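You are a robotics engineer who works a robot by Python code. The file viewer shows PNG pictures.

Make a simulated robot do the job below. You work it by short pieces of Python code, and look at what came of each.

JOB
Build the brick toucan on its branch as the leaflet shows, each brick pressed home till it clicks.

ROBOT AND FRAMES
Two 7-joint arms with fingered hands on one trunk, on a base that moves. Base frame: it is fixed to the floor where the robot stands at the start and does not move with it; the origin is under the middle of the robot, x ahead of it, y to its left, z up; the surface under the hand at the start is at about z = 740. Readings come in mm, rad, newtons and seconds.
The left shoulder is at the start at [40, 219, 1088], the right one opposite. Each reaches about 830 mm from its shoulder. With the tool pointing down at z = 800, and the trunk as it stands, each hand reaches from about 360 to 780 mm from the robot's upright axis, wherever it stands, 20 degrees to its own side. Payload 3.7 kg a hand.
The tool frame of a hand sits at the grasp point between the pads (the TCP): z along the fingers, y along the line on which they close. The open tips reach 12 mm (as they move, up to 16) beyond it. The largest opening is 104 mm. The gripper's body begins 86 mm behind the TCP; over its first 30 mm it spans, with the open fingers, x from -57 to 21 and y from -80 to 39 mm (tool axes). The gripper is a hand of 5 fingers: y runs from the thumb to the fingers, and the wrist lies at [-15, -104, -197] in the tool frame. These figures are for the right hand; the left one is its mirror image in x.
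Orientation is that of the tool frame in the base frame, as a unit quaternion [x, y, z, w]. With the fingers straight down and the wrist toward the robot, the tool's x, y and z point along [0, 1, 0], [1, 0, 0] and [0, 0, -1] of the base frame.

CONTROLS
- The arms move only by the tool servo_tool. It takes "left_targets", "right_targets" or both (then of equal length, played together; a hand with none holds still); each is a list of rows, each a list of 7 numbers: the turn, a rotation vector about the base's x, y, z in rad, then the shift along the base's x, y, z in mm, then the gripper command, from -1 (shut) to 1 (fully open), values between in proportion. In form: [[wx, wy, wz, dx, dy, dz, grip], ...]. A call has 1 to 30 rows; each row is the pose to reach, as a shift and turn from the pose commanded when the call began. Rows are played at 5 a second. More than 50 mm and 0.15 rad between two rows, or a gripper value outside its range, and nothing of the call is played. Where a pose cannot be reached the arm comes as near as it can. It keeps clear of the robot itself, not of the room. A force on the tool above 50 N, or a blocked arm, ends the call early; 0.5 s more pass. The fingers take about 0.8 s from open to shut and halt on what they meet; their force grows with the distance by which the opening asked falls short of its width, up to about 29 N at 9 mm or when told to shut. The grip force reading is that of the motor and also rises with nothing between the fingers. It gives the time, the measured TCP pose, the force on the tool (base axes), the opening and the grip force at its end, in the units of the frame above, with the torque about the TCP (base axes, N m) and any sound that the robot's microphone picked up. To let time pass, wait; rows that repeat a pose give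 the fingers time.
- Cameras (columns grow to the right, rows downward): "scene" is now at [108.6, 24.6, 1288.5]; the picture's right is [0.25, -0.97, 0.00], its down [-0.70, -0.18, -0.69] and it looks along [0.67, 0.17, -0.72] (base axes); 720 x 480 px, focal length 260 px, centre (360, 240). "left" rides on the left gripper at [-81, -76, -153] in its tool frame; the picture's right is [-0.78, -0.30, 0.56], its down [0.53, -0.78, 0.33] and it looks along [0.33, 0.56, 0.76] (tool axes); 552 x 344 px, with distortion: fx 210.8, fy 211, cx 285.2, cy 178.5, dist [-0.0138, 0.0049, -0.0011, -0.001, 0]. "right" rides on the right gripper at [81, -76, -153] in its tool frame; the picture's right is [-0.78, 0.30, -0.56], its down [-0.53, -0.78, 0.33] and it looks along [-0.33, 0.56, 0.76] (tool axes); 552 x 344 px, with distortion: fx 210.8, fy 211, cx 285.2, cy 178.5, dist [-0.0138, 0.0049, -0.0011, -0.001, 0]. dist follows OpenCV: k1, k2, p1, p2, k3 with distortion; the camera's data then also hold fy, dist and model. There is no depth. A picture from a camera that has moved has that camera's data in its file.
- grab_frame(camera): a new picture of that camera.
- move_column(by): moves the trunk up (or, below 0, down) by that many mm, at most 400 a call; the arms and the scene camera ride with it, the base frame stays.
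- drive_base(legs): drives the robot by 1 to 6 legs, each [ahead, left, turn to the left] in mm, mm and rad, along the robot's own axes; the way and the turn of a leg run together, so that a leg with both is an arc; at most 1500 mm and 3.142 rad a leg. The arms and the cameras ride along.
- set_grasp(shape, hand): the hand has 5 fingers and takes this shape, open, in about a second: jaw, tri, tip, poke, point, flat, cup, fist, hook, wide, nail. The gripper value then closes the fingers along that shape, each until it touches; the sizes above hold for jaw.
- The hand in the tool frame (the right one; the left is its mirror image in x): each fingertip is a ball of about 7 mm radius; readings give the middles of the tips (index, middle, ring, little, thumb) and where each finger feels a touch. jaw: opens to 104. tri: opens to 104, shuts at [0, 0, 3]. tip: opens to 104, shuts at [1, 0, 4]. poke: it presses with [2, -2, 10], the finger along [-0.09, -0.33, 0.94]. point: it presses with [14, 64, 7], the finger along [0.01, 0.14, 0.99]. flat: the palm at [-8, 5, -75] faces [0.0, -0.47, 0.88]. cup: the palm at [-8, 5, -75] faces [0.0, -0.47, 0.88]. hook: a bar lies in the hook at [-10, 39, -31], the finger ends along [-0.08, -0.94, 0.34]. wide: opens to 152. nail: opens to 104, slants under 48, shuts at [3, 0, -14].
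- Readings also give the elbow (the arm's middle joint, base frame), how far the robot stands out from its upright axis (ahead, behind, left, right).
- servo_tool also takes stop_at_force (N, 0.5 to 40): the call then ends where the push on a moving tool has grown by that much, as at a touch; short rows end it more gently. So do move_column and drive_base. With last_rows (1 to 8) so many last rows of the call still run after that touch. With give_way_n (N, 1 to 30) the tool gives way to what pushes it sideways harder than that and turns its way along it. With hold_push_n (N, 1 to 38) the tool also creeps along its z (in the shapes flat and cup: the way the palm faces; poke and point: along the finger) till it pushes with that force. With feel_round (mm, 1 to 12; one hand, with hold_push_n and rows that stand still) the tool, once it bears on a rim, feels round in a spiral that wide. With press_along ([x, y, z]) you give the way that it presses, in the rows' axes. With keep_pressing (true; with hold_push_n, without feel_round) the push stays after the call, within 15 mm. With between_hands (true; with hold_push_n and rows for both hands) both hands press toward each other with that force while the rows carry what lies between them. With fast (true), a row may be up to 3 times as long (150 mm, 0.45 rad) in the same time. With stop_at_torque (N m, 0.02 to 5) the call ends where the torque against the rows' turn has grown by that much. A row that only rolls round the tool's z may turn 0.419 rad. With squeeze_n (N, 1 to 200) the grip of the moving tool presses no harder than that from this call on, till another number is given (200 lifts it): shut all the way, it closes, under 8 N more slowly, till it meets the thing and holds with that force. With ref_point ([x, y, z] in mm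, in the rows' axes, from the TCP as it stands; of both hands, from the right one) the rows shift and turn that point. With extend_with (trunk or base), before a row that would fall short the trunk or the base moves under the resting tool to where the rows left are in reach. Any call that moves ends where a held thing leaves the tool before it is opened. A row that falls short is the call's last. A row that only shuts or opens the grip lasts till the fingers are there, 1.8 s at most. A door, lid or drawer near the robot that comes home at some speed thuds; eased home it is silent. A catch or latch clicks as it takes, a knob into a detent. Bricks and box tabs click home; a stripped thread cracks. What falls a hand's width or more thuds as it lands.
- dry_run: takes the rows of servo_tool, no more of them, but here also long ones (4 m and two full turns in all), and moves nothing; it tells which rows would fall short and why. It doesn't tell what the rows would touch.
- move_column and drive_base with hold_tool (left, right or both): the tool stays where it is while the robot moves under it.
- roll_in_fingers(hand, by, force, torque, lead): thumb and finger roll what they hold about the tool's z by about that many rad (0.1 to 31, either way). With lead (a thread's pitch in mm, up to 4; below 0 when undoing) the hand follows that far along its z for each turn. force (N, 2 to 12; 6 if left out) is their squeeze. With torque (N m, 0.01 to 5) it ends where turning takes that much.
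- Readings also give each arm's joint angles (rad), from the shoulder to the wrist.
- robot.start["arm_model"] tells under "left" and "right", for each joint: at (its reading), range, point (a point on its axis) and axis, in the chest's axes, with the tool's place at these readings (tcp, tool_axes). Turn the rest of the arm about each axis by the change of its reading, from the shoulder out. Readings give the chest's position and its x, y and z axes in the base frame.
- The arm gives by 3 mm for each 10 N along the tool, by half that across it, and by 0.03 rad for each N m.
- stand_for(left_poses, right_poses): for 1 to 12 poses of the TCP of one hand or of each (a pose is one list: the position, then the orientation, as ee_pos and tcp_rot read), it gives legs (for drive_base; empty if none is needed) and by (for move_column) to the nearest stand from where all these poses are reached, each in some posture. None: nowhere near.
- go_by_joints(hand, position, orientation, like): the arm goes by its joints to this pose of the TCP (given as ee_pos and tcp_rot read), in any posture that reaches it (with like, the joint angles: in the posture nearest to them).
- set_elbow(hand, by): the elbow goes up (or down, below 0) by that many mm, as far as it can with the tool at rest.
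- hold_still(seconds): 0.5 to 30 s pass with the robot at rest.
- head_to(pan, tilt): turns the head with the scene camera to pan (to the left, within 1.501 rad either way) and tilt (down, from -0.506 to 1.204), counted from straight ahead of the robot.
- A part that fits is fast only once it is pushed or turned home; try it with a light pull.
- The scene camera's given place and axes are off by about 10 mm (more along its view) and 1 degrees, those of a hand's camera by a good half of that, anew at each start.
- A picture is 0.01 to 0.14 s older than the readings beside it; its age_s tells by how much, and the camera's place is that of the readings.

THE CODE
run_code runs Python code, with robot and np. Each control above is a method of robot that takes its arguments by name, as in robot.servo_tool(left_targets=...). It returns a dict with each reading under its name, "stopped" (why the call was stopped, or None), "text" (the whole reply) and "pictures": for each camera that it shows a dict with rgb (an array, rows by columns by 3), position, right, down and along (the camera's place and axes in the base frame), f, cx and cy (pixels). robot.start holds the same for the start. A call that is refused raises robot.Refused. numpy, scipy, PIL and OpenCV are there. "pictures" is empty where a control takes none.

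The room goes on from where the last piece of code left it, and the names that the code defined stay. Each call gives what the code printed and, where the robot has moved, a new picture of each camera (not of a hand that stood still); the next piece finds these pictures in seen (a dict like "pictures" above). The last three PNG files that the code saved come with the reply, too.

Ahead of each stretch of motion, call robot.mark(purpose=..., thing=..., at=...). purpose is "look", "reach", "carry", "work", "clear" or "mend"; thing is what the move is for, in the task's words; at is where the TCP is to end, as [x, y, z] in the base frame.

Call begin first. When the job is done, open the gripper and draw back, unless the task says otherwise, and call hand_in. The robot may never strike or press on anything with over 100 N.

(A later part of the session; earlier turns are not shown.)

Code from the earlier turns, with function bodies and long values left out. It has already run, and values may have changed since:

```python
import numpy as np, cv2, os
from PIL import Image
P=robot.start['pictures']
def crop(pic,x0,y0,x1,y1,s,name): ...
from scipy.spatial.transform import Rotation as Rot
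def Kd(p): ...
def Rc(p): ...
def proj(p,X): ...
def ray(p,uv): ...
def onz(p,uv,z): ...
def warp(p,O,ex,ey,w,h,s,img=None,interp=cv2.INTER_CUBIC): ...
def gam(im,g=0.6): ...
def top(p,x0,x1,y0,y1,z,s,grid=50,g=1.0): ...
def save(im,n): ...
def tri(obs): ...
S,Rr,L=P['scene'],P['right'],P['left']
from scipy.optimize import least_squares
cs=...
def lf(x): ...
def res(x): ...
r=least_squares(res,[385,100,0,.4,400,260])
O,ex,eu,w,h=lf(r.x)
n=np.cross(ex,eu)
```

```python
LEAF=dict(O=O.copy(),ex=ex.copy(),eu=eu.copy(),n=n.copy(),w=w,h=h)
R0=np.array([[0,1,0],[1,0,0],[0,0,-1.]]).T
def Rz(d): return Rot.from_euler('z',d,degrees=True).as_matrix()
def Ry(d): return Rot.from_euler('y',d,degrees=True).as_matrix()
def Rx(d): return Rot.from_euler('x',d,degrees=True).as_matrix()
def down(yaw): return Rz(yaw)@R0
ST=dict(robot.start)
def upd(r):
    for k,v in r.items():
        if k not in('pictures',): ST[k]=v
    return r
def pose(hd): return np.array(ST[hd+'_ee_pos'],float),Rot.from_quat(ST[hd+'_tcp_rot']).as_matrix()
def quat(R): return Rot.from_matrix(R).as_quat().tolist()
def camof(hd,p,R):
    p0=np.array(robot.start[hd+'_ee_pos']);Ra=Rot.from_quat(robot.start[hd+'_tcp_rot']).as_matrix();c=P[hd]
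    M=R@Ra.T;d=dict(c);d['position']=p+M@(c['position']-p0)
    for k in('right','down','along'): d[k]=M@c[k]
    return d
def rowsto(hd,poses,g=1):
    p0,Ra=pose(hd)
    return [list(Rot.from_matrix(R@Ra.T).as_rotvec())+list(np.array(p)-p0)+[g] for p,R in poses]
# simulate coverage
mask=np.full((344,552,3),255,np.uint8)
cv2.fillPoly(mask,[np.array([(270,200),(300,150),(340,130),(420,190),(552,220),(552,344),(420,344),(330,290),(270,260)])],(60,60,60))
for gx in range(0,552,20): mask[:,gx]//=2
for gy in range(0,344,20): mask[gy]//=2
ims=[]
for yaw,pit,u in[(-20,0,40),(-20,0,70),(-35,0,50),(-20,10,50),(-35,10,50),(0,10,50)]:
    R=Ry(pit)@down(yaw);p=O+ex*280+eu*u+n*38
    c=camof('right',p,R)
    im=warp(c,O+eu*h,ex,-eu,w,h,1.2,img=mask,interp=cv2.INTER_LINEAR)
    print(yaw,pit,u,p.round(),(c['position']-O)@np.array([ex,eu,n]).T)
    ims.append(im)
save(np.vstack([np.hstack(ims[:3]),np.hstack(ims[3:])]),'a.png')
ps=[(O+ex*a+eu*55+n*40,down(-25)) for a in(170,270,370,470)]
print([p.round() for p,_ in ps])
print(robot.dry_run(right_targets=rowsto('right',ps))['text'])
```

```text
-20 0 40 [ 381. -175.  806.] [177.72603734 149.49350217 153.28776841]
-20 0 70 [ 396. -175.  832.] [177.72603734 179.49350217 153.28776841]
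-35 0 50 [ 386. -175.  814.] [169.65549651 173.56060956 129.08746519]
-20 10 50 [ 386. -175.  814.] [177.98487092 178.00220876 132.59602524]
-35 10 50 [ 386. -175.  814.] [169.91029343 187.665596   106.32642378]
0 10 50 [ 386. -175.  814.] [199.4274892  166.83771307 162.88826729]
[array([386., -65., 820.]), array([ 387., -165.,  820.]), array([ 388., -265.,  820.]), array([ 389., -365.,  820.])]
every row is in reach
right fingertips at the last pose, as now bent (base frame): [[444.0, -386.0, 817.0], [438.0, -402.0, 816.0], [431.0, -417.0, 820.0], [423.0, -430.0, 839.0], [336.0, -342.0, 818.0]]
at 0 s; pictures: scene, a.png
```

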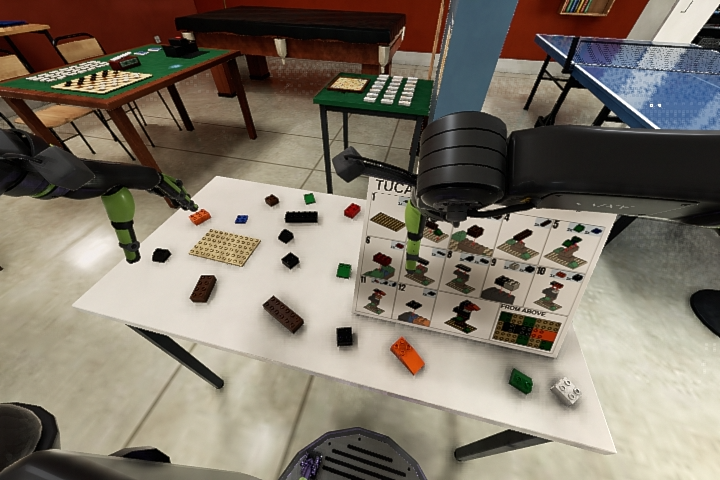

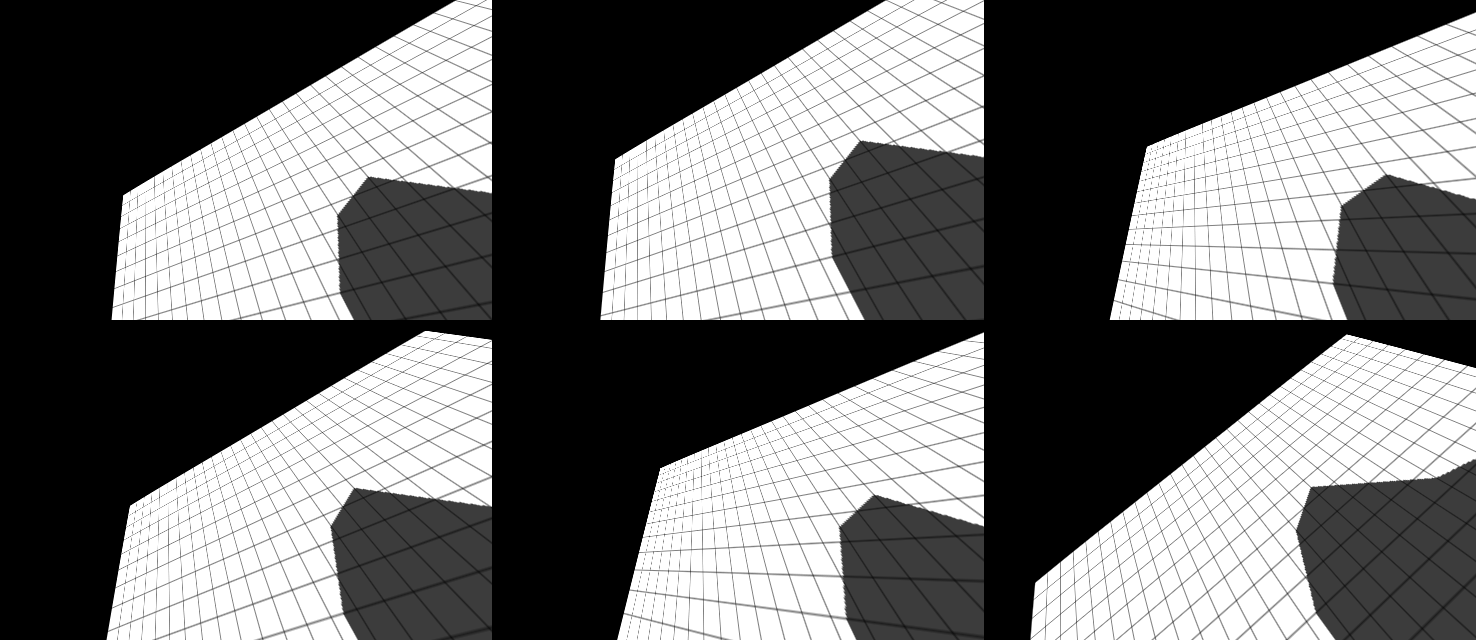

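```python
import pickle,time
from scipy.spatial.transform import Slerp
GR={'left':1.0,'right':1.0}
def gof(w): return float(np.clip(w/52.-1,-1,1))
def path(start,wps,vmax=40,wmax=0.12,blend=25,acc=16,vend=None):
    # start,(p,R) waypoints -> list of (p,R,frac) on a corner-rounded path with eased speed
    pts=[start]+list(wps)
    seg=[max(np.linalg.norm(np.array(b[0])-a[0]),Rot.from_matrix(b[1]@a[1].T).magnitude()*vmax/wmax,1e-3) for a,b in zip(pts[:-1],pts[1:])]
    s=np.r_[0,np.cumsum(seg)];PP=np.array([p for p,_ in pts],float)
    sl=Slerp(s,Rot.from_matrix(np.array([R for _,R in pts])))
    def at(t):
        b=min(blend,t,s[-1]-t);tt=np.clip(t+np.linspace(-b,b,9),0,s[-1])
        return np.array([np.interp(tt,s,PP[:,i]).mean() for i in range(3)]),sl(tt).mean().as_matrix()
    Ltot=s[-1];N=1
    while True:
        v=np.array([min(vmax,acc*(i+0.7),acc*(N-1-i+0.5)) for i in range(N)])
        if v.sum()>=Ltot: break
        N+=1
    t=np.cumsum(v)*Ltot/v.sum()
    return [at(min(x,Ltot))+(x/Ltot,) for x in t]
def mkrows(hd,wps,g=None,gspan=(0,0.7),**kw):
    p0,Ra=pose(hd);g0=GR[hd];g=g0 if g is None else g
    rows=[]
    for p,R,f in path((p0,Ra),wps,**kw):
        a=np.clip((f-gspan[0])/max(gspan[1]-gspan[0],1e-6),0,1)
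        rows.append([float(x) for x in list(Rot.from_matrix(R@Ra.T).as_rotvec())+list(p-p0)+[g0+(g-g0)*a]])
    return rows
LOG=[]
def servo(hd,rows,**kw):
    r=upd(robot.servo_tool(**{hd+'_targets':rows},**kw));GR[hd]=rows[-1][6];LOG.append({k:v for k,v in r.items() if k!='pictures'});return r
def brief(hd,r=None):
    p,R=pose(hd);e=Rot.from_matrix(R@R0.T).as_euler('xyz',degrees=True)
    print(hd,'t',ST['clock'],'p',p,'rpy',e.round(1),'F',ST[hd+'_force'],'T',ST[hd+'_ft_torque'],'w',ST[hd+'_width'],'gf',ST[hd+'_finger_force'],'stopped',ST['stopped'])
def move(hd,wps,g=None,gspan=(0,0.7),sk={},**kw):
    rows=mkrows(hd,wps,g,gspan,**kw);assert len(rows)<=30,len(rows)
    r=servo(hd,rows,**sk);brief(hd);return r
PICS={}
def snap(cam,name):
    r=robot.grab_frame(camera=cam);p=dict(r['pictures'][cam]);p['st']={k:v for k,v in ST.items() if k not in('text','arm_model')};p['cam']=cam;PICS[name]=p;return p
for k in P: PICS['start_'+k]=dict(P[k],st={a:b for a,b in robot.start.items() if a not in('text','arm_model','pictures')},cam=k)
def LP(a,u,d): return LEAF['O']+LEAF['ex']*a+LEAF['eu']*u+LEAF['n']*d
def leafview(p,a0,a1,u0,u1,s,g=0.7): return gam(warp(p,LP(a0,u1,0),LEAF['ex'],-LEAF['eu'],a1-a0,u1-u0,s),g)
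tgt=LP(185,135,42)
robot.mark(purpose='look',thing='leaflet',at=tgt.tolist())
p0,Ra=pose('right')
r=move('right',[(np.array([405,-20,935.]),down(-10)),(tgt,down(-25))],g=-0.9,gspan=(0,0.35),vmax=25)
print(r['text'])
p=snap('right','leaf1');snap('scene','s1')
save(leafview(p,0,260,60,290,6),'a.png')
```

```text
right t 2.5 p [425.5 -81.3 889.9] rpy [  0.2   0.  -24.7] F [0.2, -0.3, 0.2] T [-0.04, 0.0, -0.01] w 4.8 gf 0.1 stopped None
clock: 2.5
left_ee_pos: [325.9, 396.0, 985.5]
left_tcp_rot: [0.707, 0.707, 0.0, 0.0]
left_force: [0.6, 0.6, 0.7]
left_ft_torque: [0.0, 0.01, -0.01]
left_width: 103.6
left_finger_force: 0.1
left_shape: jaw
left_fingertips: [[-6.3, 57.7, 3.4], [10.1, 60.0, 4.1], [27.9, 60.7, 0.2], [43.2, 56.8, -19.3], [0.5, -58.9, 2.0]]
left_joint angles: [0.927, 2.037, -0.721, 2.328, 1.651, -0.981, 0.501]
left_elbow: [-50.7, 507.2, 1174.7]
right_ee_pos: [425.5, -81.3, 889.9]
right_tcp_rot: [0.842, 0.54, 0.001, -0.001]
right_force: [0.2, -0.3, 0.2]
right_ft_torque: [-0.04, 0.0, -0.01]
right_width: 4.8
right_finger_force: 0.1
right_shape: jaw
right_fingertips: [[5.3, 9.7, 3.8], [-11.7, 10.1, 4.0], [-28.4, 10.8, 0.5], [-43.3, 12.0, -11.9], [-0.3, -11.7, 3.3]]
right_joint angles: [1.716, 0.466, -1.716, 2.14, -2.065, 1.758, -1.063]
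right_elbow: [330.3, -343.3, 1129.2]
right joints allow a turn about the tool's z of: [4.712, -1.396]
trunk travel left (down, up): [-325.0, 146.0]
robot x, y, heading: [-0.6, -0.9, 0.005]
stands out: [469.0, 387.0, 584.0, 405.0]
chest position: [1.4, 0.9, 1087.5]
chest axes: [[1.0, 0.0, -0.0005], [0.0, 1.0, -0.0015], [0.0005, 0.0015, 1.0]]
head pan, tilt: [0.25, 0.806]
at 2 s; pictures: scene, right, a.png
```

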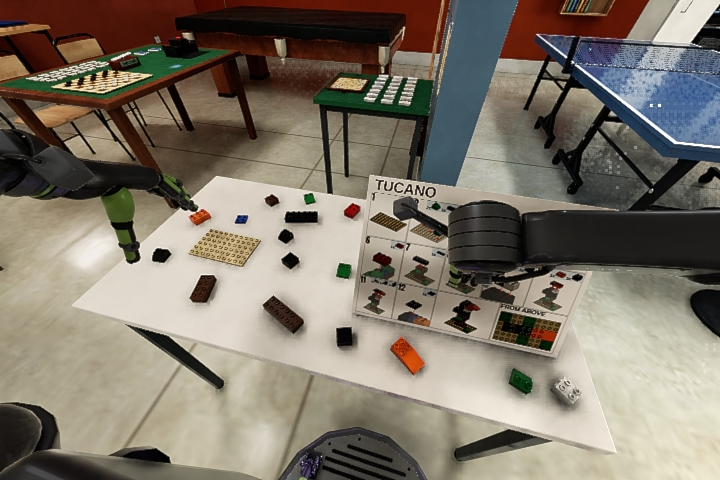

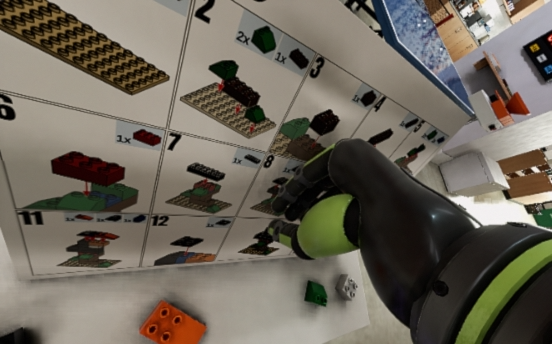

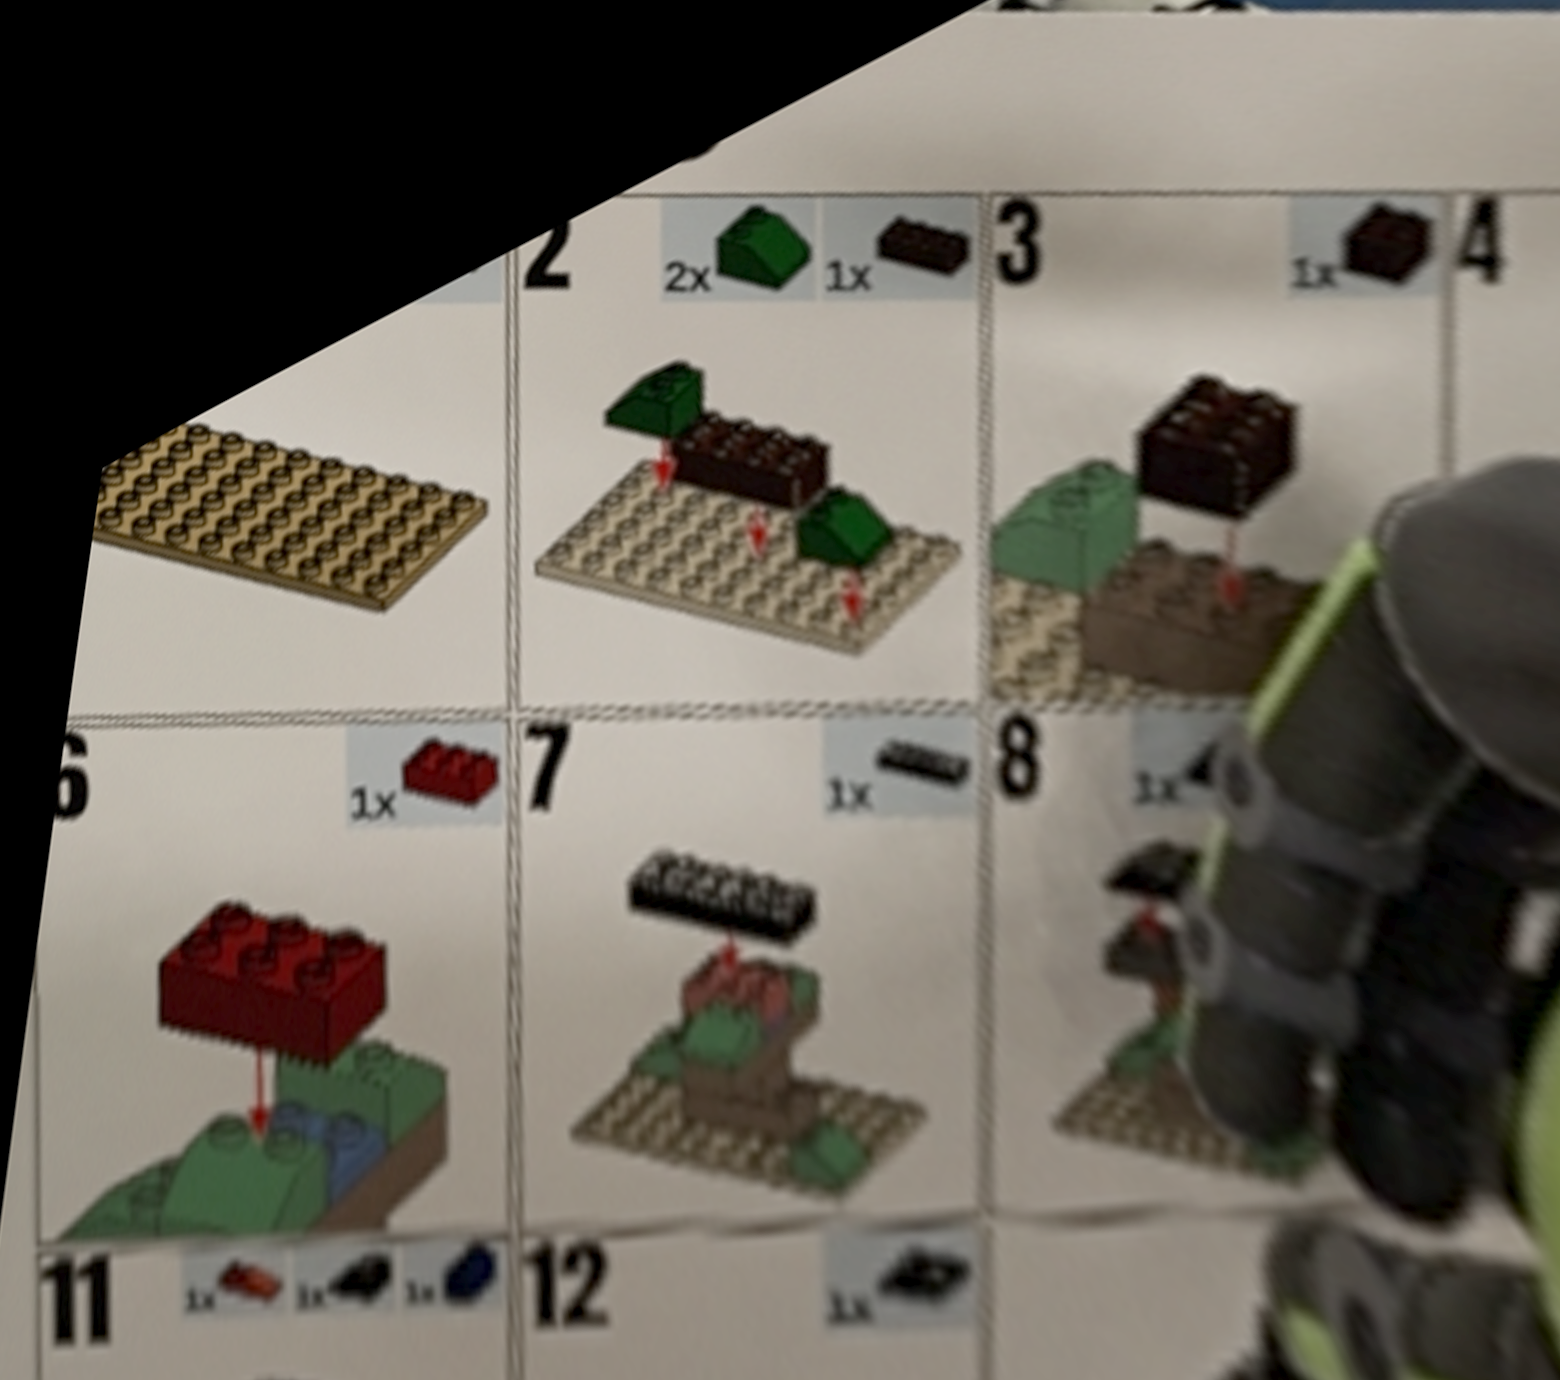

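```python
tgt=LP(190,42,38)
robot.mark(purpose='look',thing='leaflet',at=tgt.tolist())
r=move('right',[(tgt,down(-28))],vmax=30)
p=snap('right','leaf2');snap('scene','s2')
save(leafview(p,0,250,0,190,6),'a.png')
print(ST['right_joint angles'])
```

```text
right t 3.8 p [380.7 -84.4 808.7] rpy [ -0.   -0.3 -28.2] F [-0.1, 0.8, 0.1] T [0.0, 0.01, 0.01] w 4.8 gf 0.0 stopped None
[1.613, 0.396, -1.915, 2.231, -2.199, 1.756, -0.771]
at 4 s; pictures: scene, right, a.png
```

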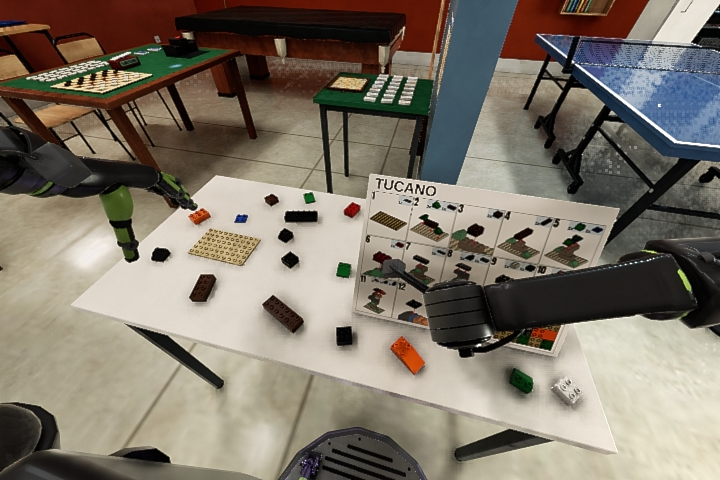

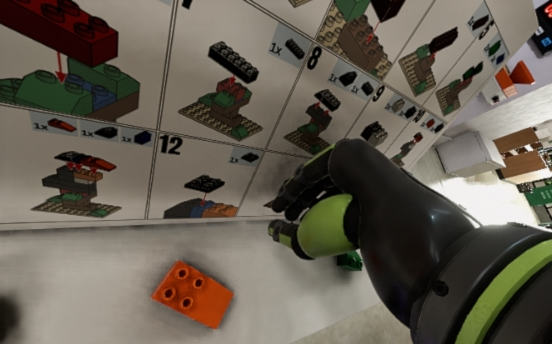

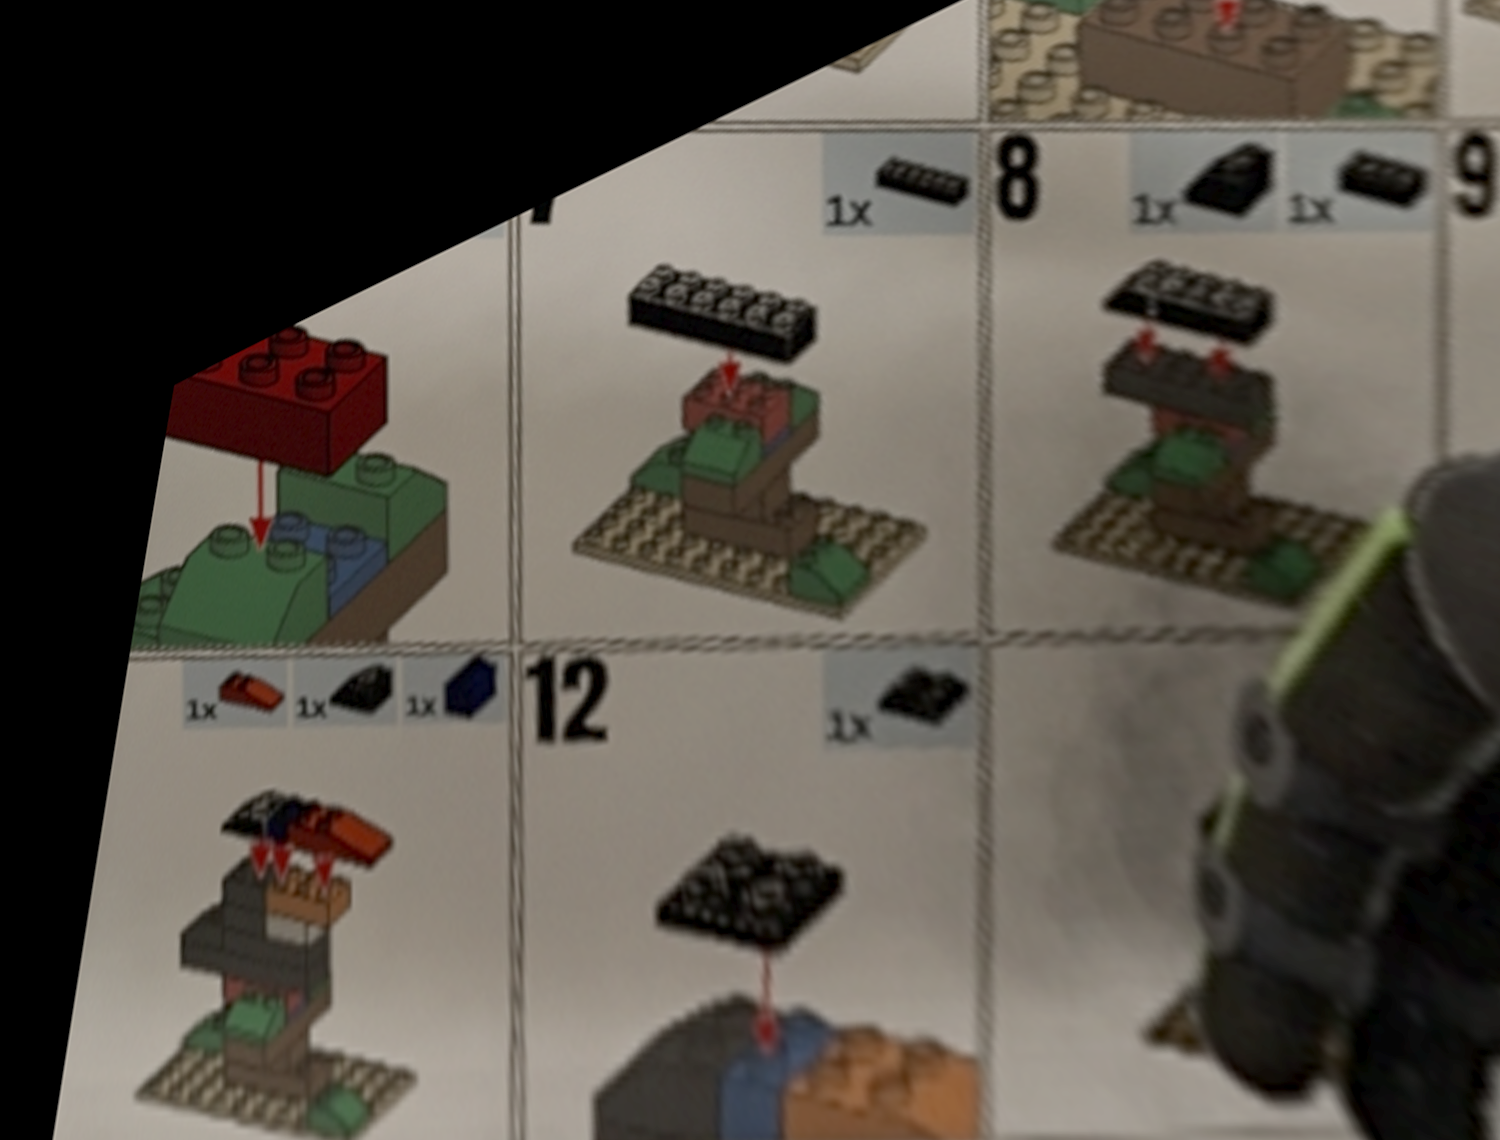

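```python
tgt=LP(335,85,38)
robot.mark(purpose='look',thing='leaflet',at=tgt.tolist())
r=move('right',[(tgt,down(-28))],vmax=35)
p=snap('right','leaf3');snap('scene','s3')
save(leafview(p,150,410,0,275,5.5),'a.png')
print(ST['right_joint angles'])
```

```text
right t 5.7 p [ 403.8 -229.8  843.8] rpy [ -0.1   0.2 -28.2] F [-0.1, -0.4, -0.4] T [0.01, -0.01, 0.02] w 4.8 gf 0.1 stopped None
[1.78, 0.962, -1.986, 2.36, -2.267, 1.543, -1.178]
at 6 s; pictures: scene, right, a.png
```

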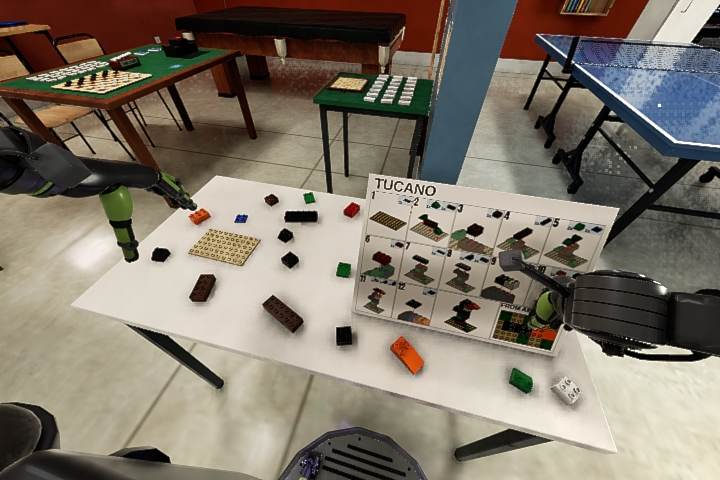

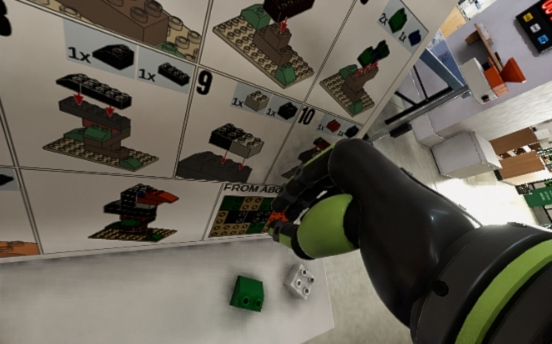

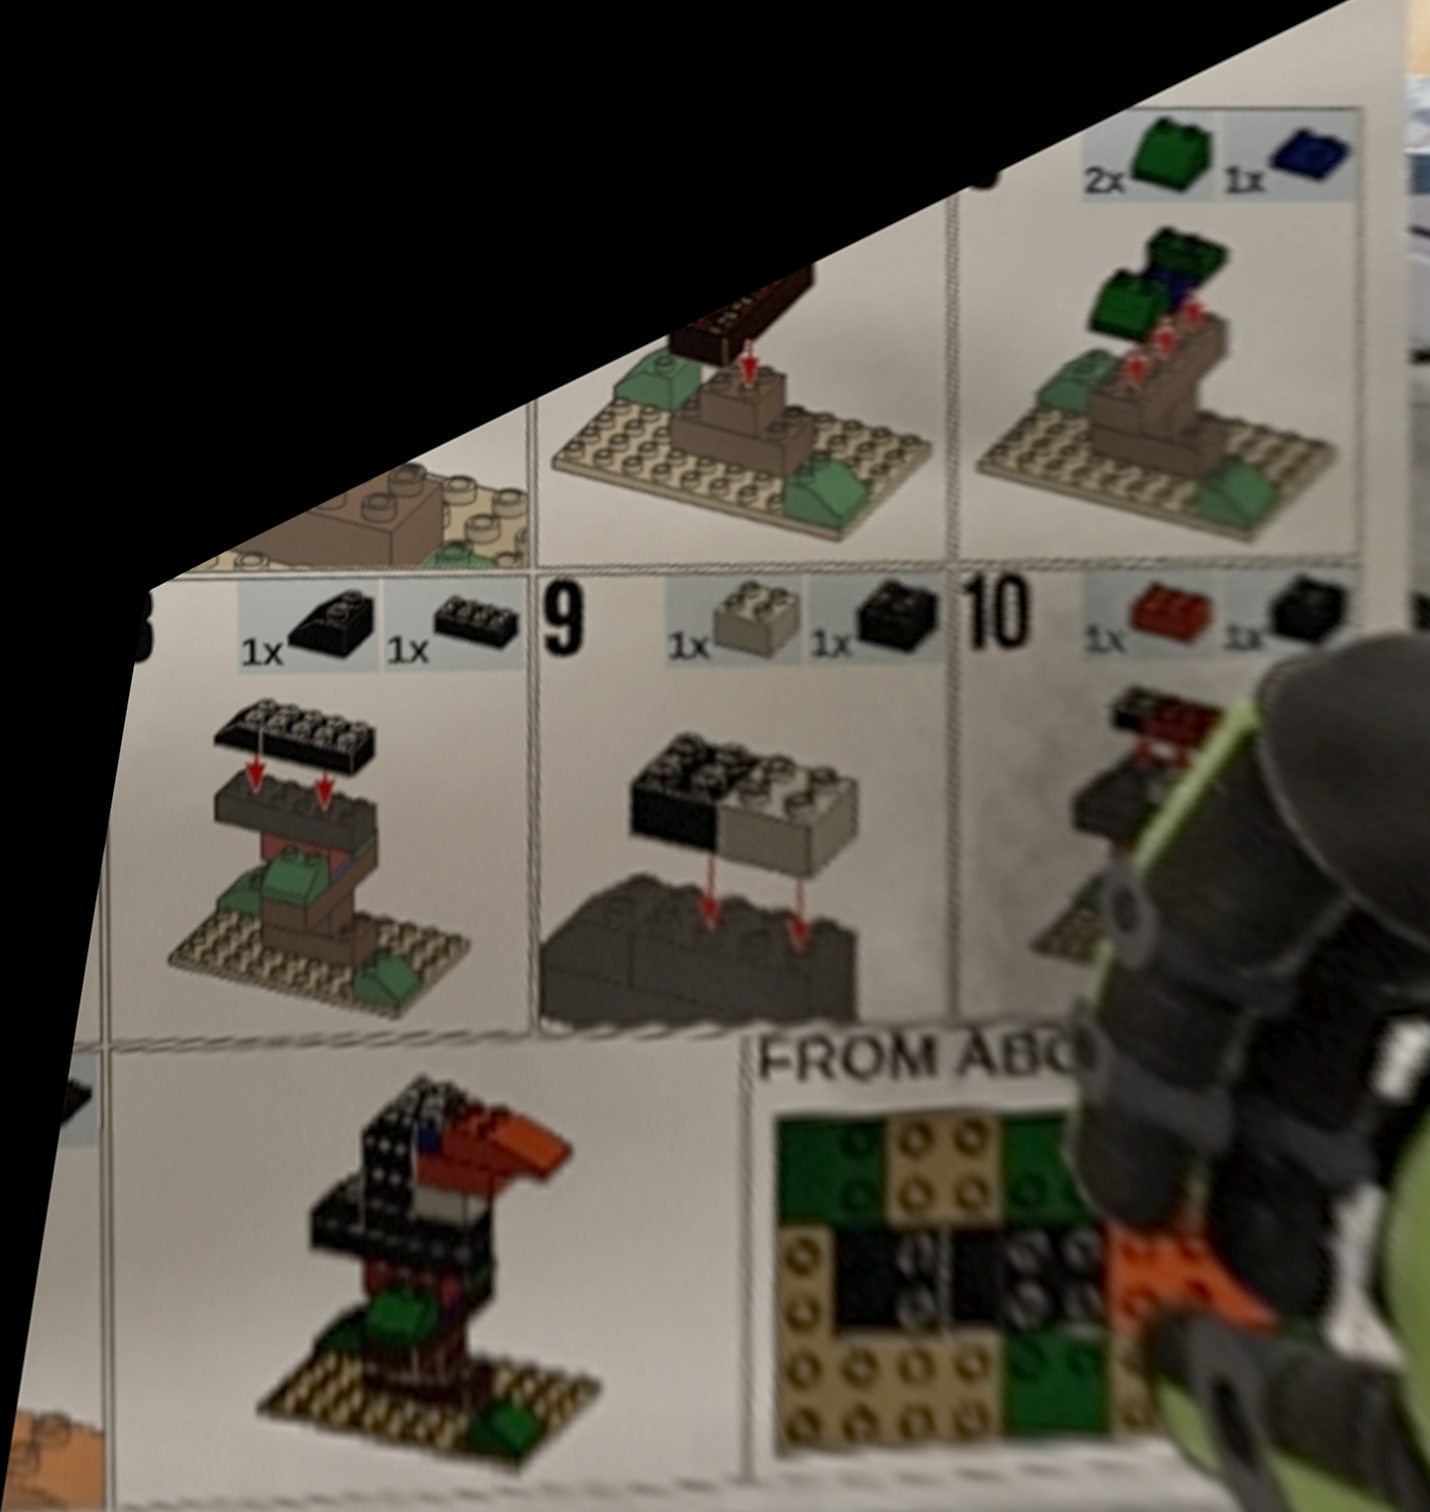

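```python
# model in stud units: (name, c0,c1, r0,r1, level, height, slope dir, colour, step)
MODEL=[('g1',1,2,1,2,0,1,'c-','g',2),('br24',4,7,3,4,0,1,None,'br',2),('g2',9,10,5,6,0,1,'c+','g',2),
('br22',5,6,3,4,1,1,None,'br',3),('br26',5,6,1,6,2,1,None,'br',4),
('g3',5,6,1,2,3,1,'r-','g',5),('bluep',5,6,3,4,3,.5,None,'b',5),('g4',5,6,5,6,3,1,'r+','g',5),
('red',4,6,3,4,3.5,1,None,'r',6),('k26',2,7,3,4,4.5,1,None,'k',7),
('ks1',2,3,3,4,5.5,1,'c-','k',8),('k24',4,7,3,4,5.5,1,None,'k',8),
('k22a',4,5,3,4,6.5,1,None,'k',9),('white',6,7,3,4,6.5,1,None,'w',9),
('k22b',4,5,3,4,7.5,1,None,'k',10),('or23',6,8,3,4,7.5,1,None,'o',10),
('ks2',4,5,3,4,8.5,1,'c-','k',11),('blue12',6,6,3,4,8.5,1,None,'b',11),('beak',7,10,3,4,8.5,1,'c+','o',11),
('kp',5,6,3,4,9.5,.5,None,'k',12)]
save(leafview(PICS['leaf2'],0,165,0,95,10,0.6),'a.png')
save(leafview(PICS['leaf3'],160,250,0,180,9,0.5),'b.png')
save(leafview(PICS['leaf3'],245,410,170,270,10,0.6),'c.png')
```

```text
at 6 s; pictures: a.png, b.png, c.png
```

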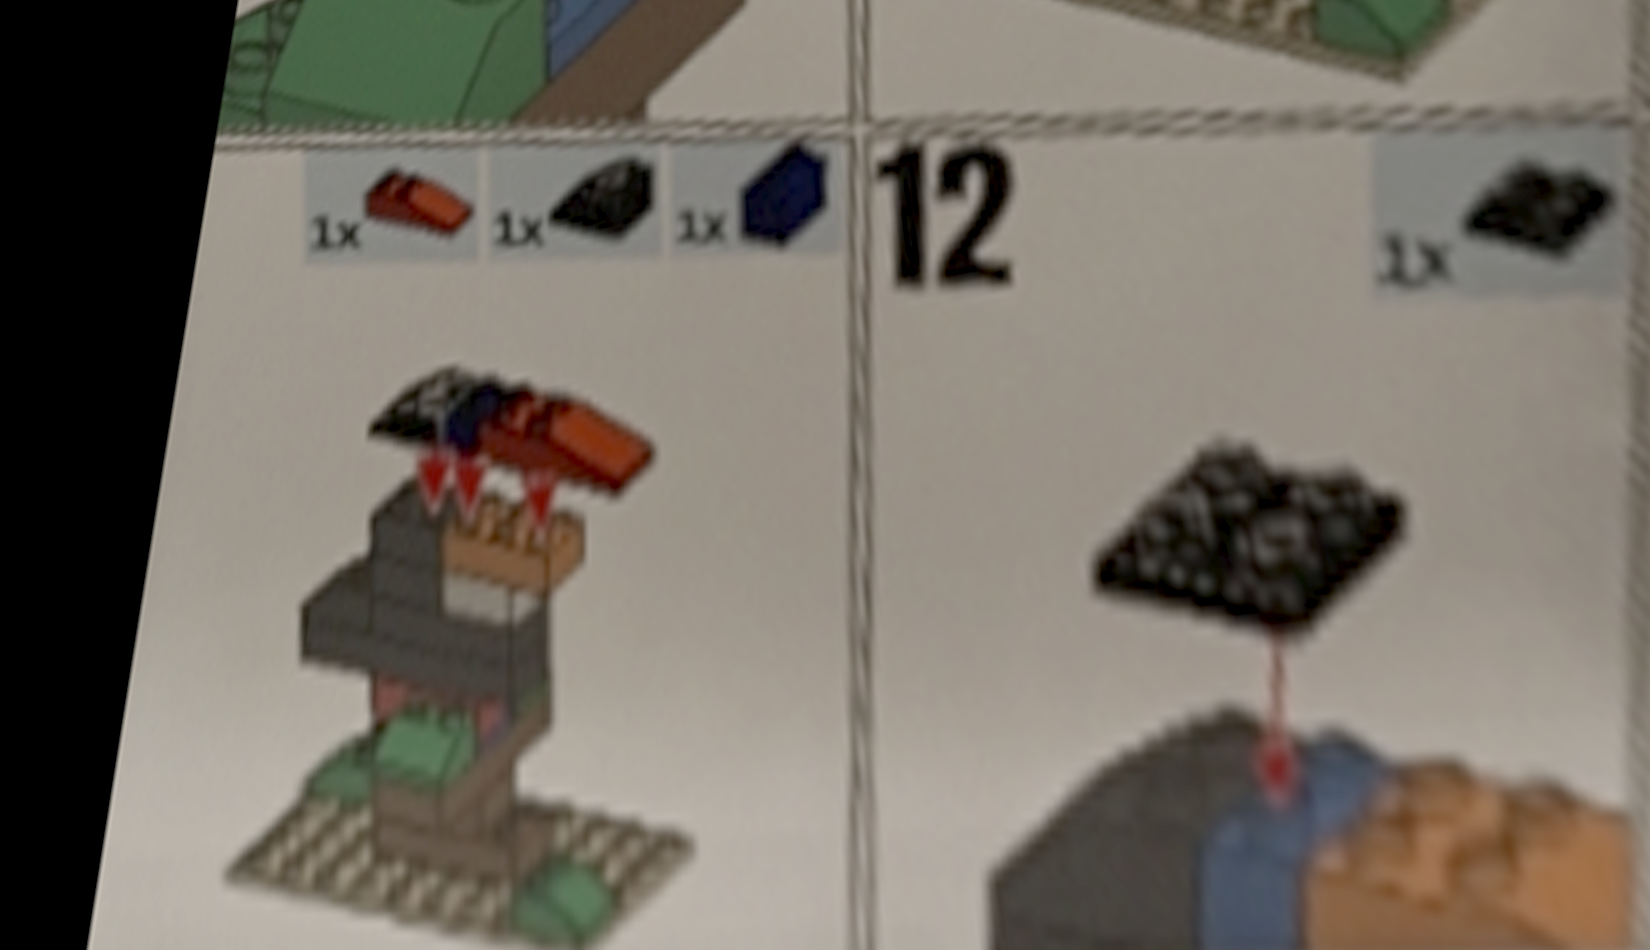

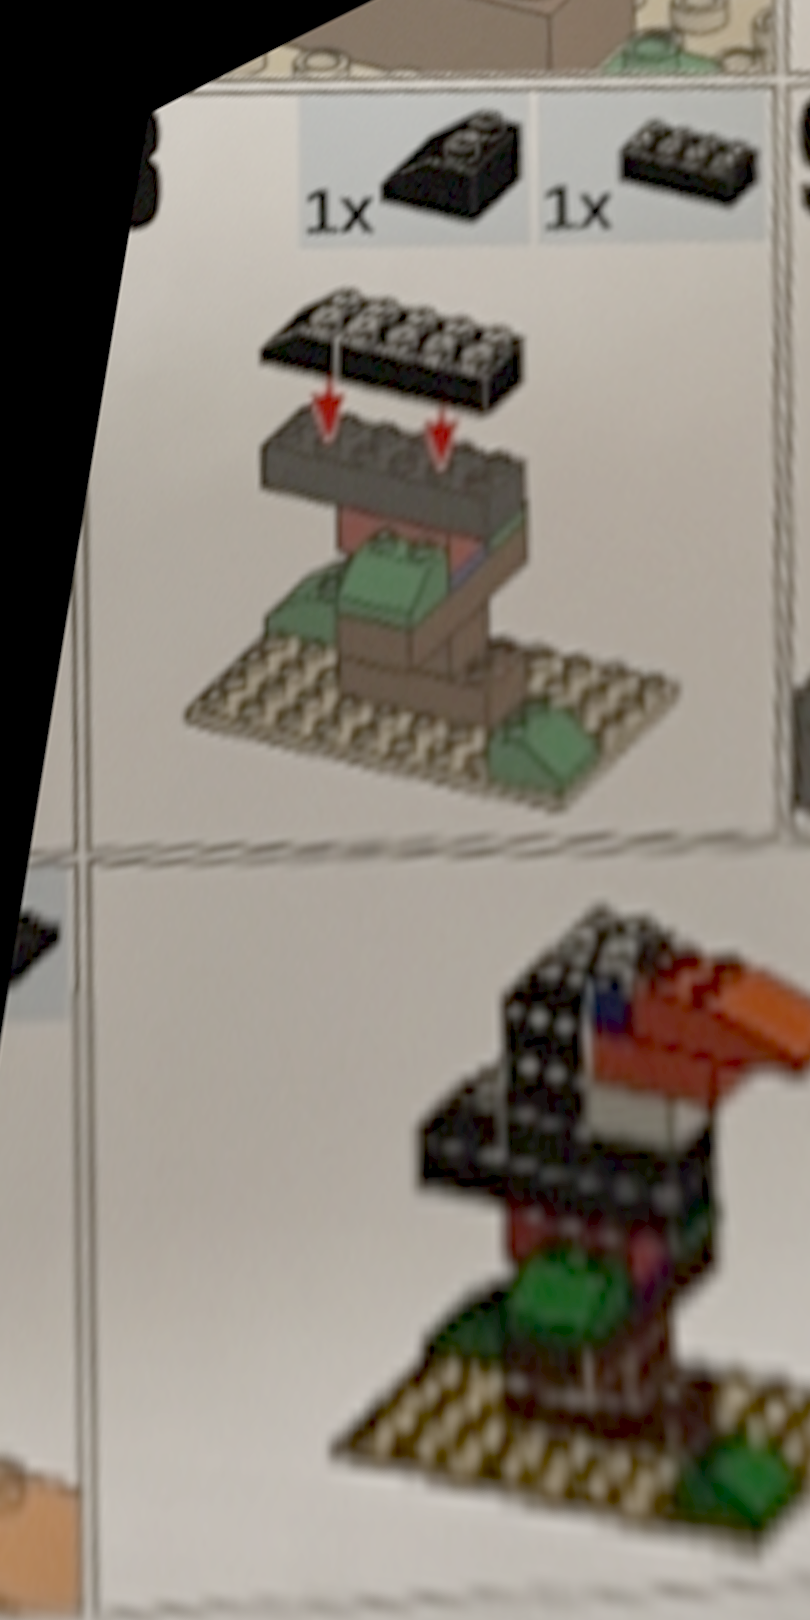

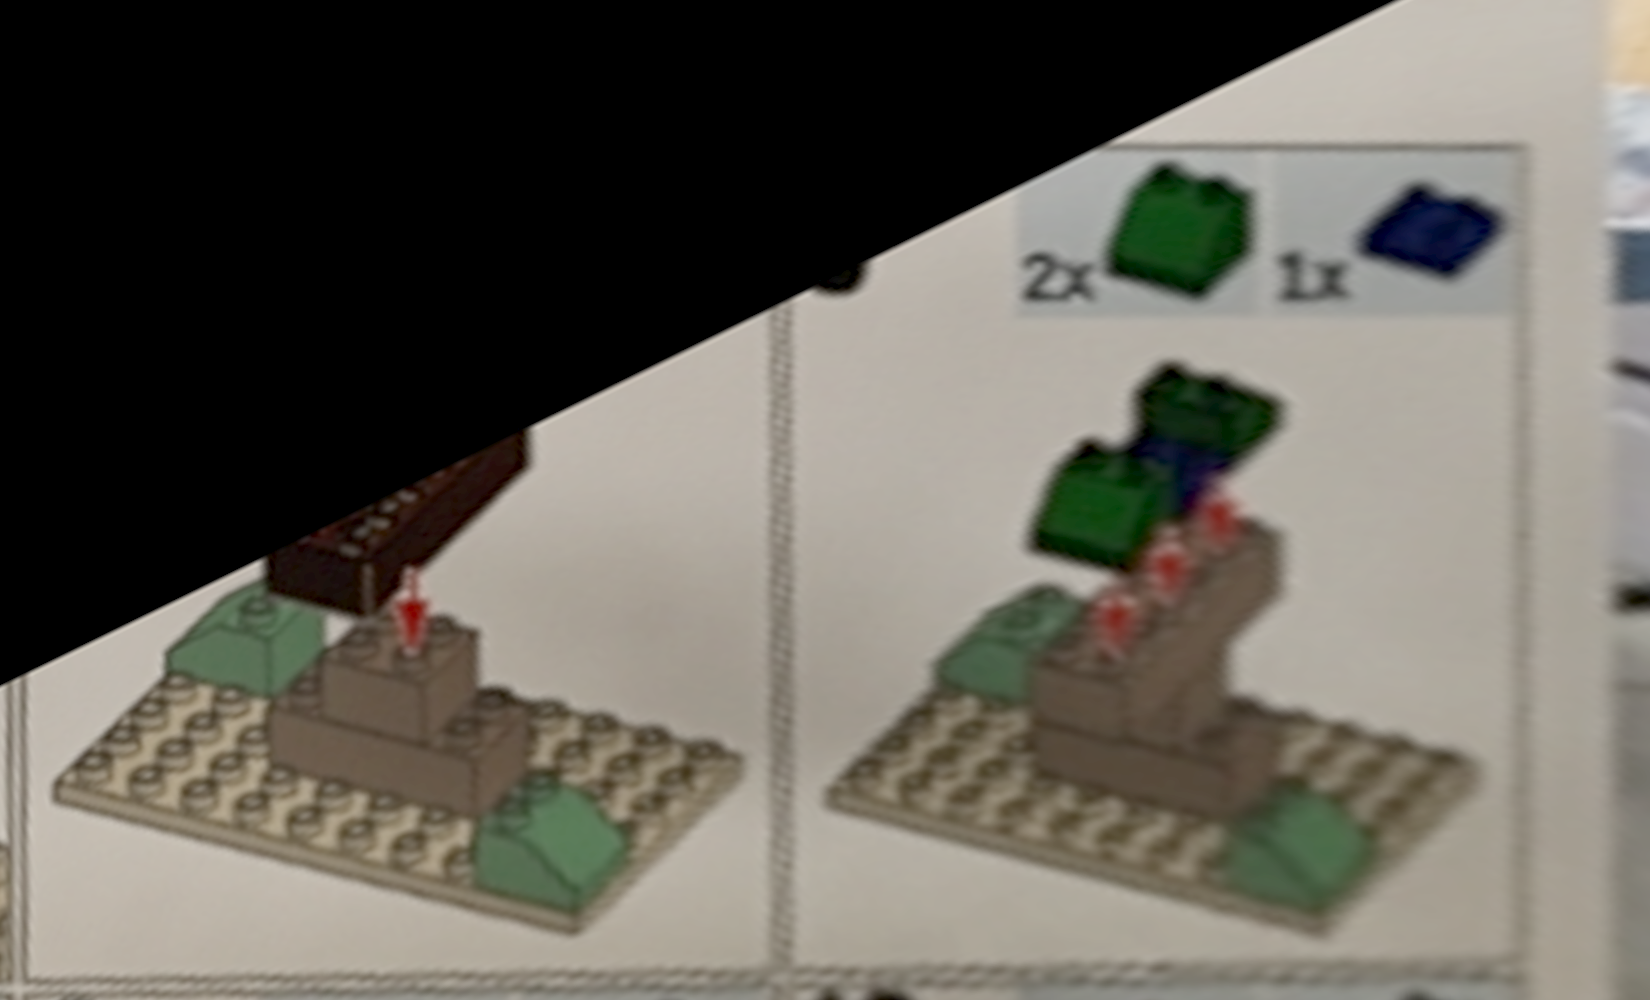

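```python
CAL={'left':np.zeros(6),'right':np.zeros(6),'scene':np.zeros(6)}
def cal(p,c=None,e=None):
    c=CAL[p['cam']] if c is None else c
    if e is not None: c=c+e
    R=Rc(p);d=dict(p);d['position']=np.array(p['position'],float)+R.T@c[:3]
    R2=Rot.from_rotvec(c[3:]*1e-3).as_matrix()@R
    d['right'],d['down'],d['along']=R2;return d
HM=np.zeros((344,552),np.uint8)
cv2.fillPoly(HM,[np.array([(262,225),(266,185),(300,148),(340,130),(375,140),(440,190),(552,215),(552,344),(405,344),(350,270),(300,265)])],255)
HMo=HM.copy();cv2.fillPoly(HMo,[np.array([(280,160),(340,130),(400,250),(255,305),(240,285)])],255)
def smask(name):
    m=np.zeros((480,720),np.uint8)
    poly={'s2':[(378,255),(440,275),(720,230),(720,340),(520,360),(440,365),(420,320)],'s3':[(492,245),(530,245),(720,280),(720,370),(520,345)]}[name]
    cv2.fillPoly(m,[np.array(poly)],255);return m
views={'start_right':HMo,'leaf1':HM,'leaf2':HM,'leaf3':HM,'s2':smask('s2'),'s3':smask('s3')}
def leafframe(x):
    R=Rz(np.degrees(x[3]))@Ry(np.degrees(x[4]));return np.array(x[:3]),R@[0,-1,0],R@[0,0,1.]
xl=np.array([*LEAF['O'],0.0095,0.5265])
sc=2.
def matchall(xl,E):
    O,ex,eu=leafframe(xl);W={};M={}
    for k,m in views.items():
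        p=cal(PICS[k],e=E.get(k));g=cv2.cvtColor(p['rgb'],cv2.COLOR_RGB2GRAY).astype(np.float32)
        W[k]=cv2.GaussianBlur(np.log(warp(p,O+eu*310-ex*10,ex,-eu,430,320,sc,img=g).clip(0)+25),(0,0),2.0)
        M[k]=warp(p,O+eu*310-ex*10,ex,-eu,430,320,sc,img=255-m,interp=cv2.INTER_NEAREST)>0
    tracks=[];H=30
    for r in range(50,600,30):
        for c in range(45,820,30):
            X=O+eu*(310-r/sc)+ex*(c/sc-10)
            vs=[k for k in views if M[k][r-H:r+H,c-H:c+H].all()]
            if len(vs)<2: continue
            vs.sort(key=lambda k:np.linalg.norm(PICS[k]['position']-X));ref=vs[0];T=W[ref][r-H:r+H,c-H:c+H]
            gx,gy=np.gradient(T);A=np.array([[(gx*gx).mean(),(gx*gy).mean()],[(gx*gy).mean(),(gy*gy).mean()]])
            if np.linalg.eigvalsh(A)[0]<3e-4: continue
            tr={ref:proj(cal(PICS[ref],e=E.get(ref)),X)}
            for k in vs[1:]:
                D=14;I=W[k][r-H-D:r+H+D,c-H-D:c+H+D]
                if I.shape!=(2*H+2*D,)*2: continue
                s=cv2.matchTemplate(I,T,cv2.TM_CCOEFF_NORMED);j,i=np.unravel_index(s.argmax(),s.shape)
                if s.max()<0.9 or min(i,j)==0 or max(i,j)==2*D: continue
                dx=i-D+.5*(s[j,i-1]-s[j,i+1])/(s[j,i-1]-2*s[j,i]+s[j,i+1]);dy=j-D+.5*(s[j-1,i]-s[j+1,i])/(s[j-1,i]-2*s[j,i]+s[j+1,i])
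                tr[k]=proj(cal(PICS[k],e=E.get(k)),X+ex*dx/sc-eu*dy/sc)
            if len(tr)>1: tracks.append((ref,tr))
    return tracks
names=list(views)
def leafres(tracks,xl,cams):
    O,ex,eu=leafframe(xl);n=np.cross(ex,eu);out=[]
    for (ref,k),(ua,ub) in tracks.items():
        v=ray(cams[ref],ua);X=cams[ref]['position']+v*(((O-cams[ref]['position'])@n)/(v@n))[:,None]
        out.append((proj(cams[k],X)-ub).ravel())
    return np.concatenate(out)
def group(tracks):
    G={}
    for ref,tr in tracks:
        for k in tr:
            if k!=ref: G.setdefault((ref,k),[[],[]]);G[(ref,k)][0].append(tr[ref]);G[(ref,k)][1].append(tr[k])
    return {k:(np.array(a),np.array(b)) for k,(a,b) in G.items()}
x=np.r_[xl[0],xl[3:],np.zeros(12),np.zeros(6*len(names))];E={}
for it in range(3):
    G=group(matchall(xl,E))
    def f(x):
        xx=np.array([x[0],xl[1],xl[2],x[1],x[2]]);cc={'right':x[3:9],'scene':x[9:15]}
        cams={k:cal(PICS[k],cc[PICS[k]['cam']],x[15+6*i:21+6*i]) for i,k in enumerate(names)}
        return np.r_[leafres(G,xx,cams)/0.4,x[3:6]/3.5,x[6:9]/6,x[9:12]/7,x[12:15]/12,(x[15:].reshape(-1,6)/[.3,.3,.3,1.5,1.5,1.5]).ravel()]
    r=least_squares(f,x,loss='soft_l1',f_scale=2);x=r.x
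    xl=np.array([x[0],xl[1],xl[2],x[1],x[2]]);CAL['right']=x[3:9].copy();CAL['scene']=x[9:15].copy();E={k:x[15+6*i:21+6*i] for i,k in enumerate(names)}
    print({k:len(v[0]) for k,v in G.items()});print('rms px',np.std(r.fun[:-48])*.4,xl.round(3),CAL['right'].round(1),CAL['scene'].round(1))
print(np.sqrt(np.diag(np.linalg.inv(r.jac.T@r.jac)))[:15].round(2));print({k:v.round(1) for k,v in E.items()})
GLEAF=G
```

```text
{('s2', 's3'): 25, ('leaf1', 'leaf2'): 8, ('leaf1', 's2'): 21, ('leaf1', 'start_right'): 27, ('leaf1', 's3'): 29, ('leaf3', 'leaf2'): 12, ('leaf3', 's2'): 1, ('leaf2', 'leaf1'): 68, ('leaf3', 's3'): 59, ('leaf2', 's3'): 53, ('leaf2', 'start_right'): 37, ('start_right', 's2'): 3, ('leaf2', 's2'): 9, ('start_right', 's3'): 1, ('leaf3', 'leaf1'): 5}
rms px 0.34704296325682943 [3.89243e+02 1.05143e+02 7.52000e+02 3.60000e-02 5.20000e-01] [ 1.9  0.9 -3.2 -0.7 -2.  -2.4] [ 3.   8.2 12.8  0.3 -3.2 12.9]
{('start_right', 's2'): 31, ('start_right', 's3'): 31, ('s2', 's3'): 20, ('leaf1', 's2'): 83, ('leaf1', 's3'): 91, ('leaf1', 'leaf2'): 7, ('leaf3', 'leaf1'): 10, ('leaf3', 'leaf2'): 52, ('leaf3', 's3'): 58, ('leaf3', 's2'): 13, ('s3', 's2'): 1, ('leaf2', 's3'): 82, ('leaf2', 's2'): 37, ('leaf1', 'start_right'): 27, ('leaf2', 'leaf1'): 69, ('leaf2', 'start_right'): 40, ('leaf3', 'start_right'): 6}
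rms px 0.2865728999801172 [3.90691e+02 1.05143e+02 7.52000e+02 3.00000e-02 5.22000e-01] [ 1.3 -0.6 -2.9  1.9 -5.2 -1.3] [ 4.8  7.  14.5  1.9 -1.  13.9]
{('start_right', 's2'): 33, ('start_right', 's3'): 33, ('s2', 's3'): 20, ('leaf1', 's2'): 87, ('leaf1', 's3'): 94, ('leaf1', 'leaf2'): 8, ('leaf3', 'leaf1'): 10, ('leaf3', 'leaf2'): 52, ('leaf3', 's3'): 57, ('leaf3', 's2'): 14, ('leaf2', 's3'): 83, ('leaf2', 's2'): 37, ('leaf1', 'start_right'): 27, ('leaf2', 'leaf1'): 69, ('leaf2', 'start_right'): 40, ('leaf3', 'start_right'): 5}
rms px 0.23403631603018404 [3.90836e+02 1.05143e+02 7.52000e+02 3.00000e-02 5.22000e-01] [ 1.2 -0.8 -2.8  2.2 -5.3 -1.4] [ 4.3  6.6 14.7  2.4 -2.1 13.6]
[2.85 0.   0.   2.3  1.74 2.9  3.12 2.46 2.8  1.82 2.91 2.79 3.65 3.22
 2.69]
{'start_right': array([ 0.3, -0.2, -0.5, -1. , -0.7,  0.2]), 'leaf1': array([-0.4,  0.4,  0.8,  0.1,  0.1,  1. ]), 'leaf2': array([ 0.1, -0.1,  0.1, -0.3, -0.7, -0.5]), 'leaf3': array([-0. , -0.1, -0.3,  1.4,  1. , -0.8]), 's2': array([ 0. , -0. ,  0. ,  0. , -0. ,  0.1]), 's3': array([-0. ,  0. , -0. ,  0. , -0. ,  0.1])}
at 6 s; pictures: none, as the robot has not moved
```

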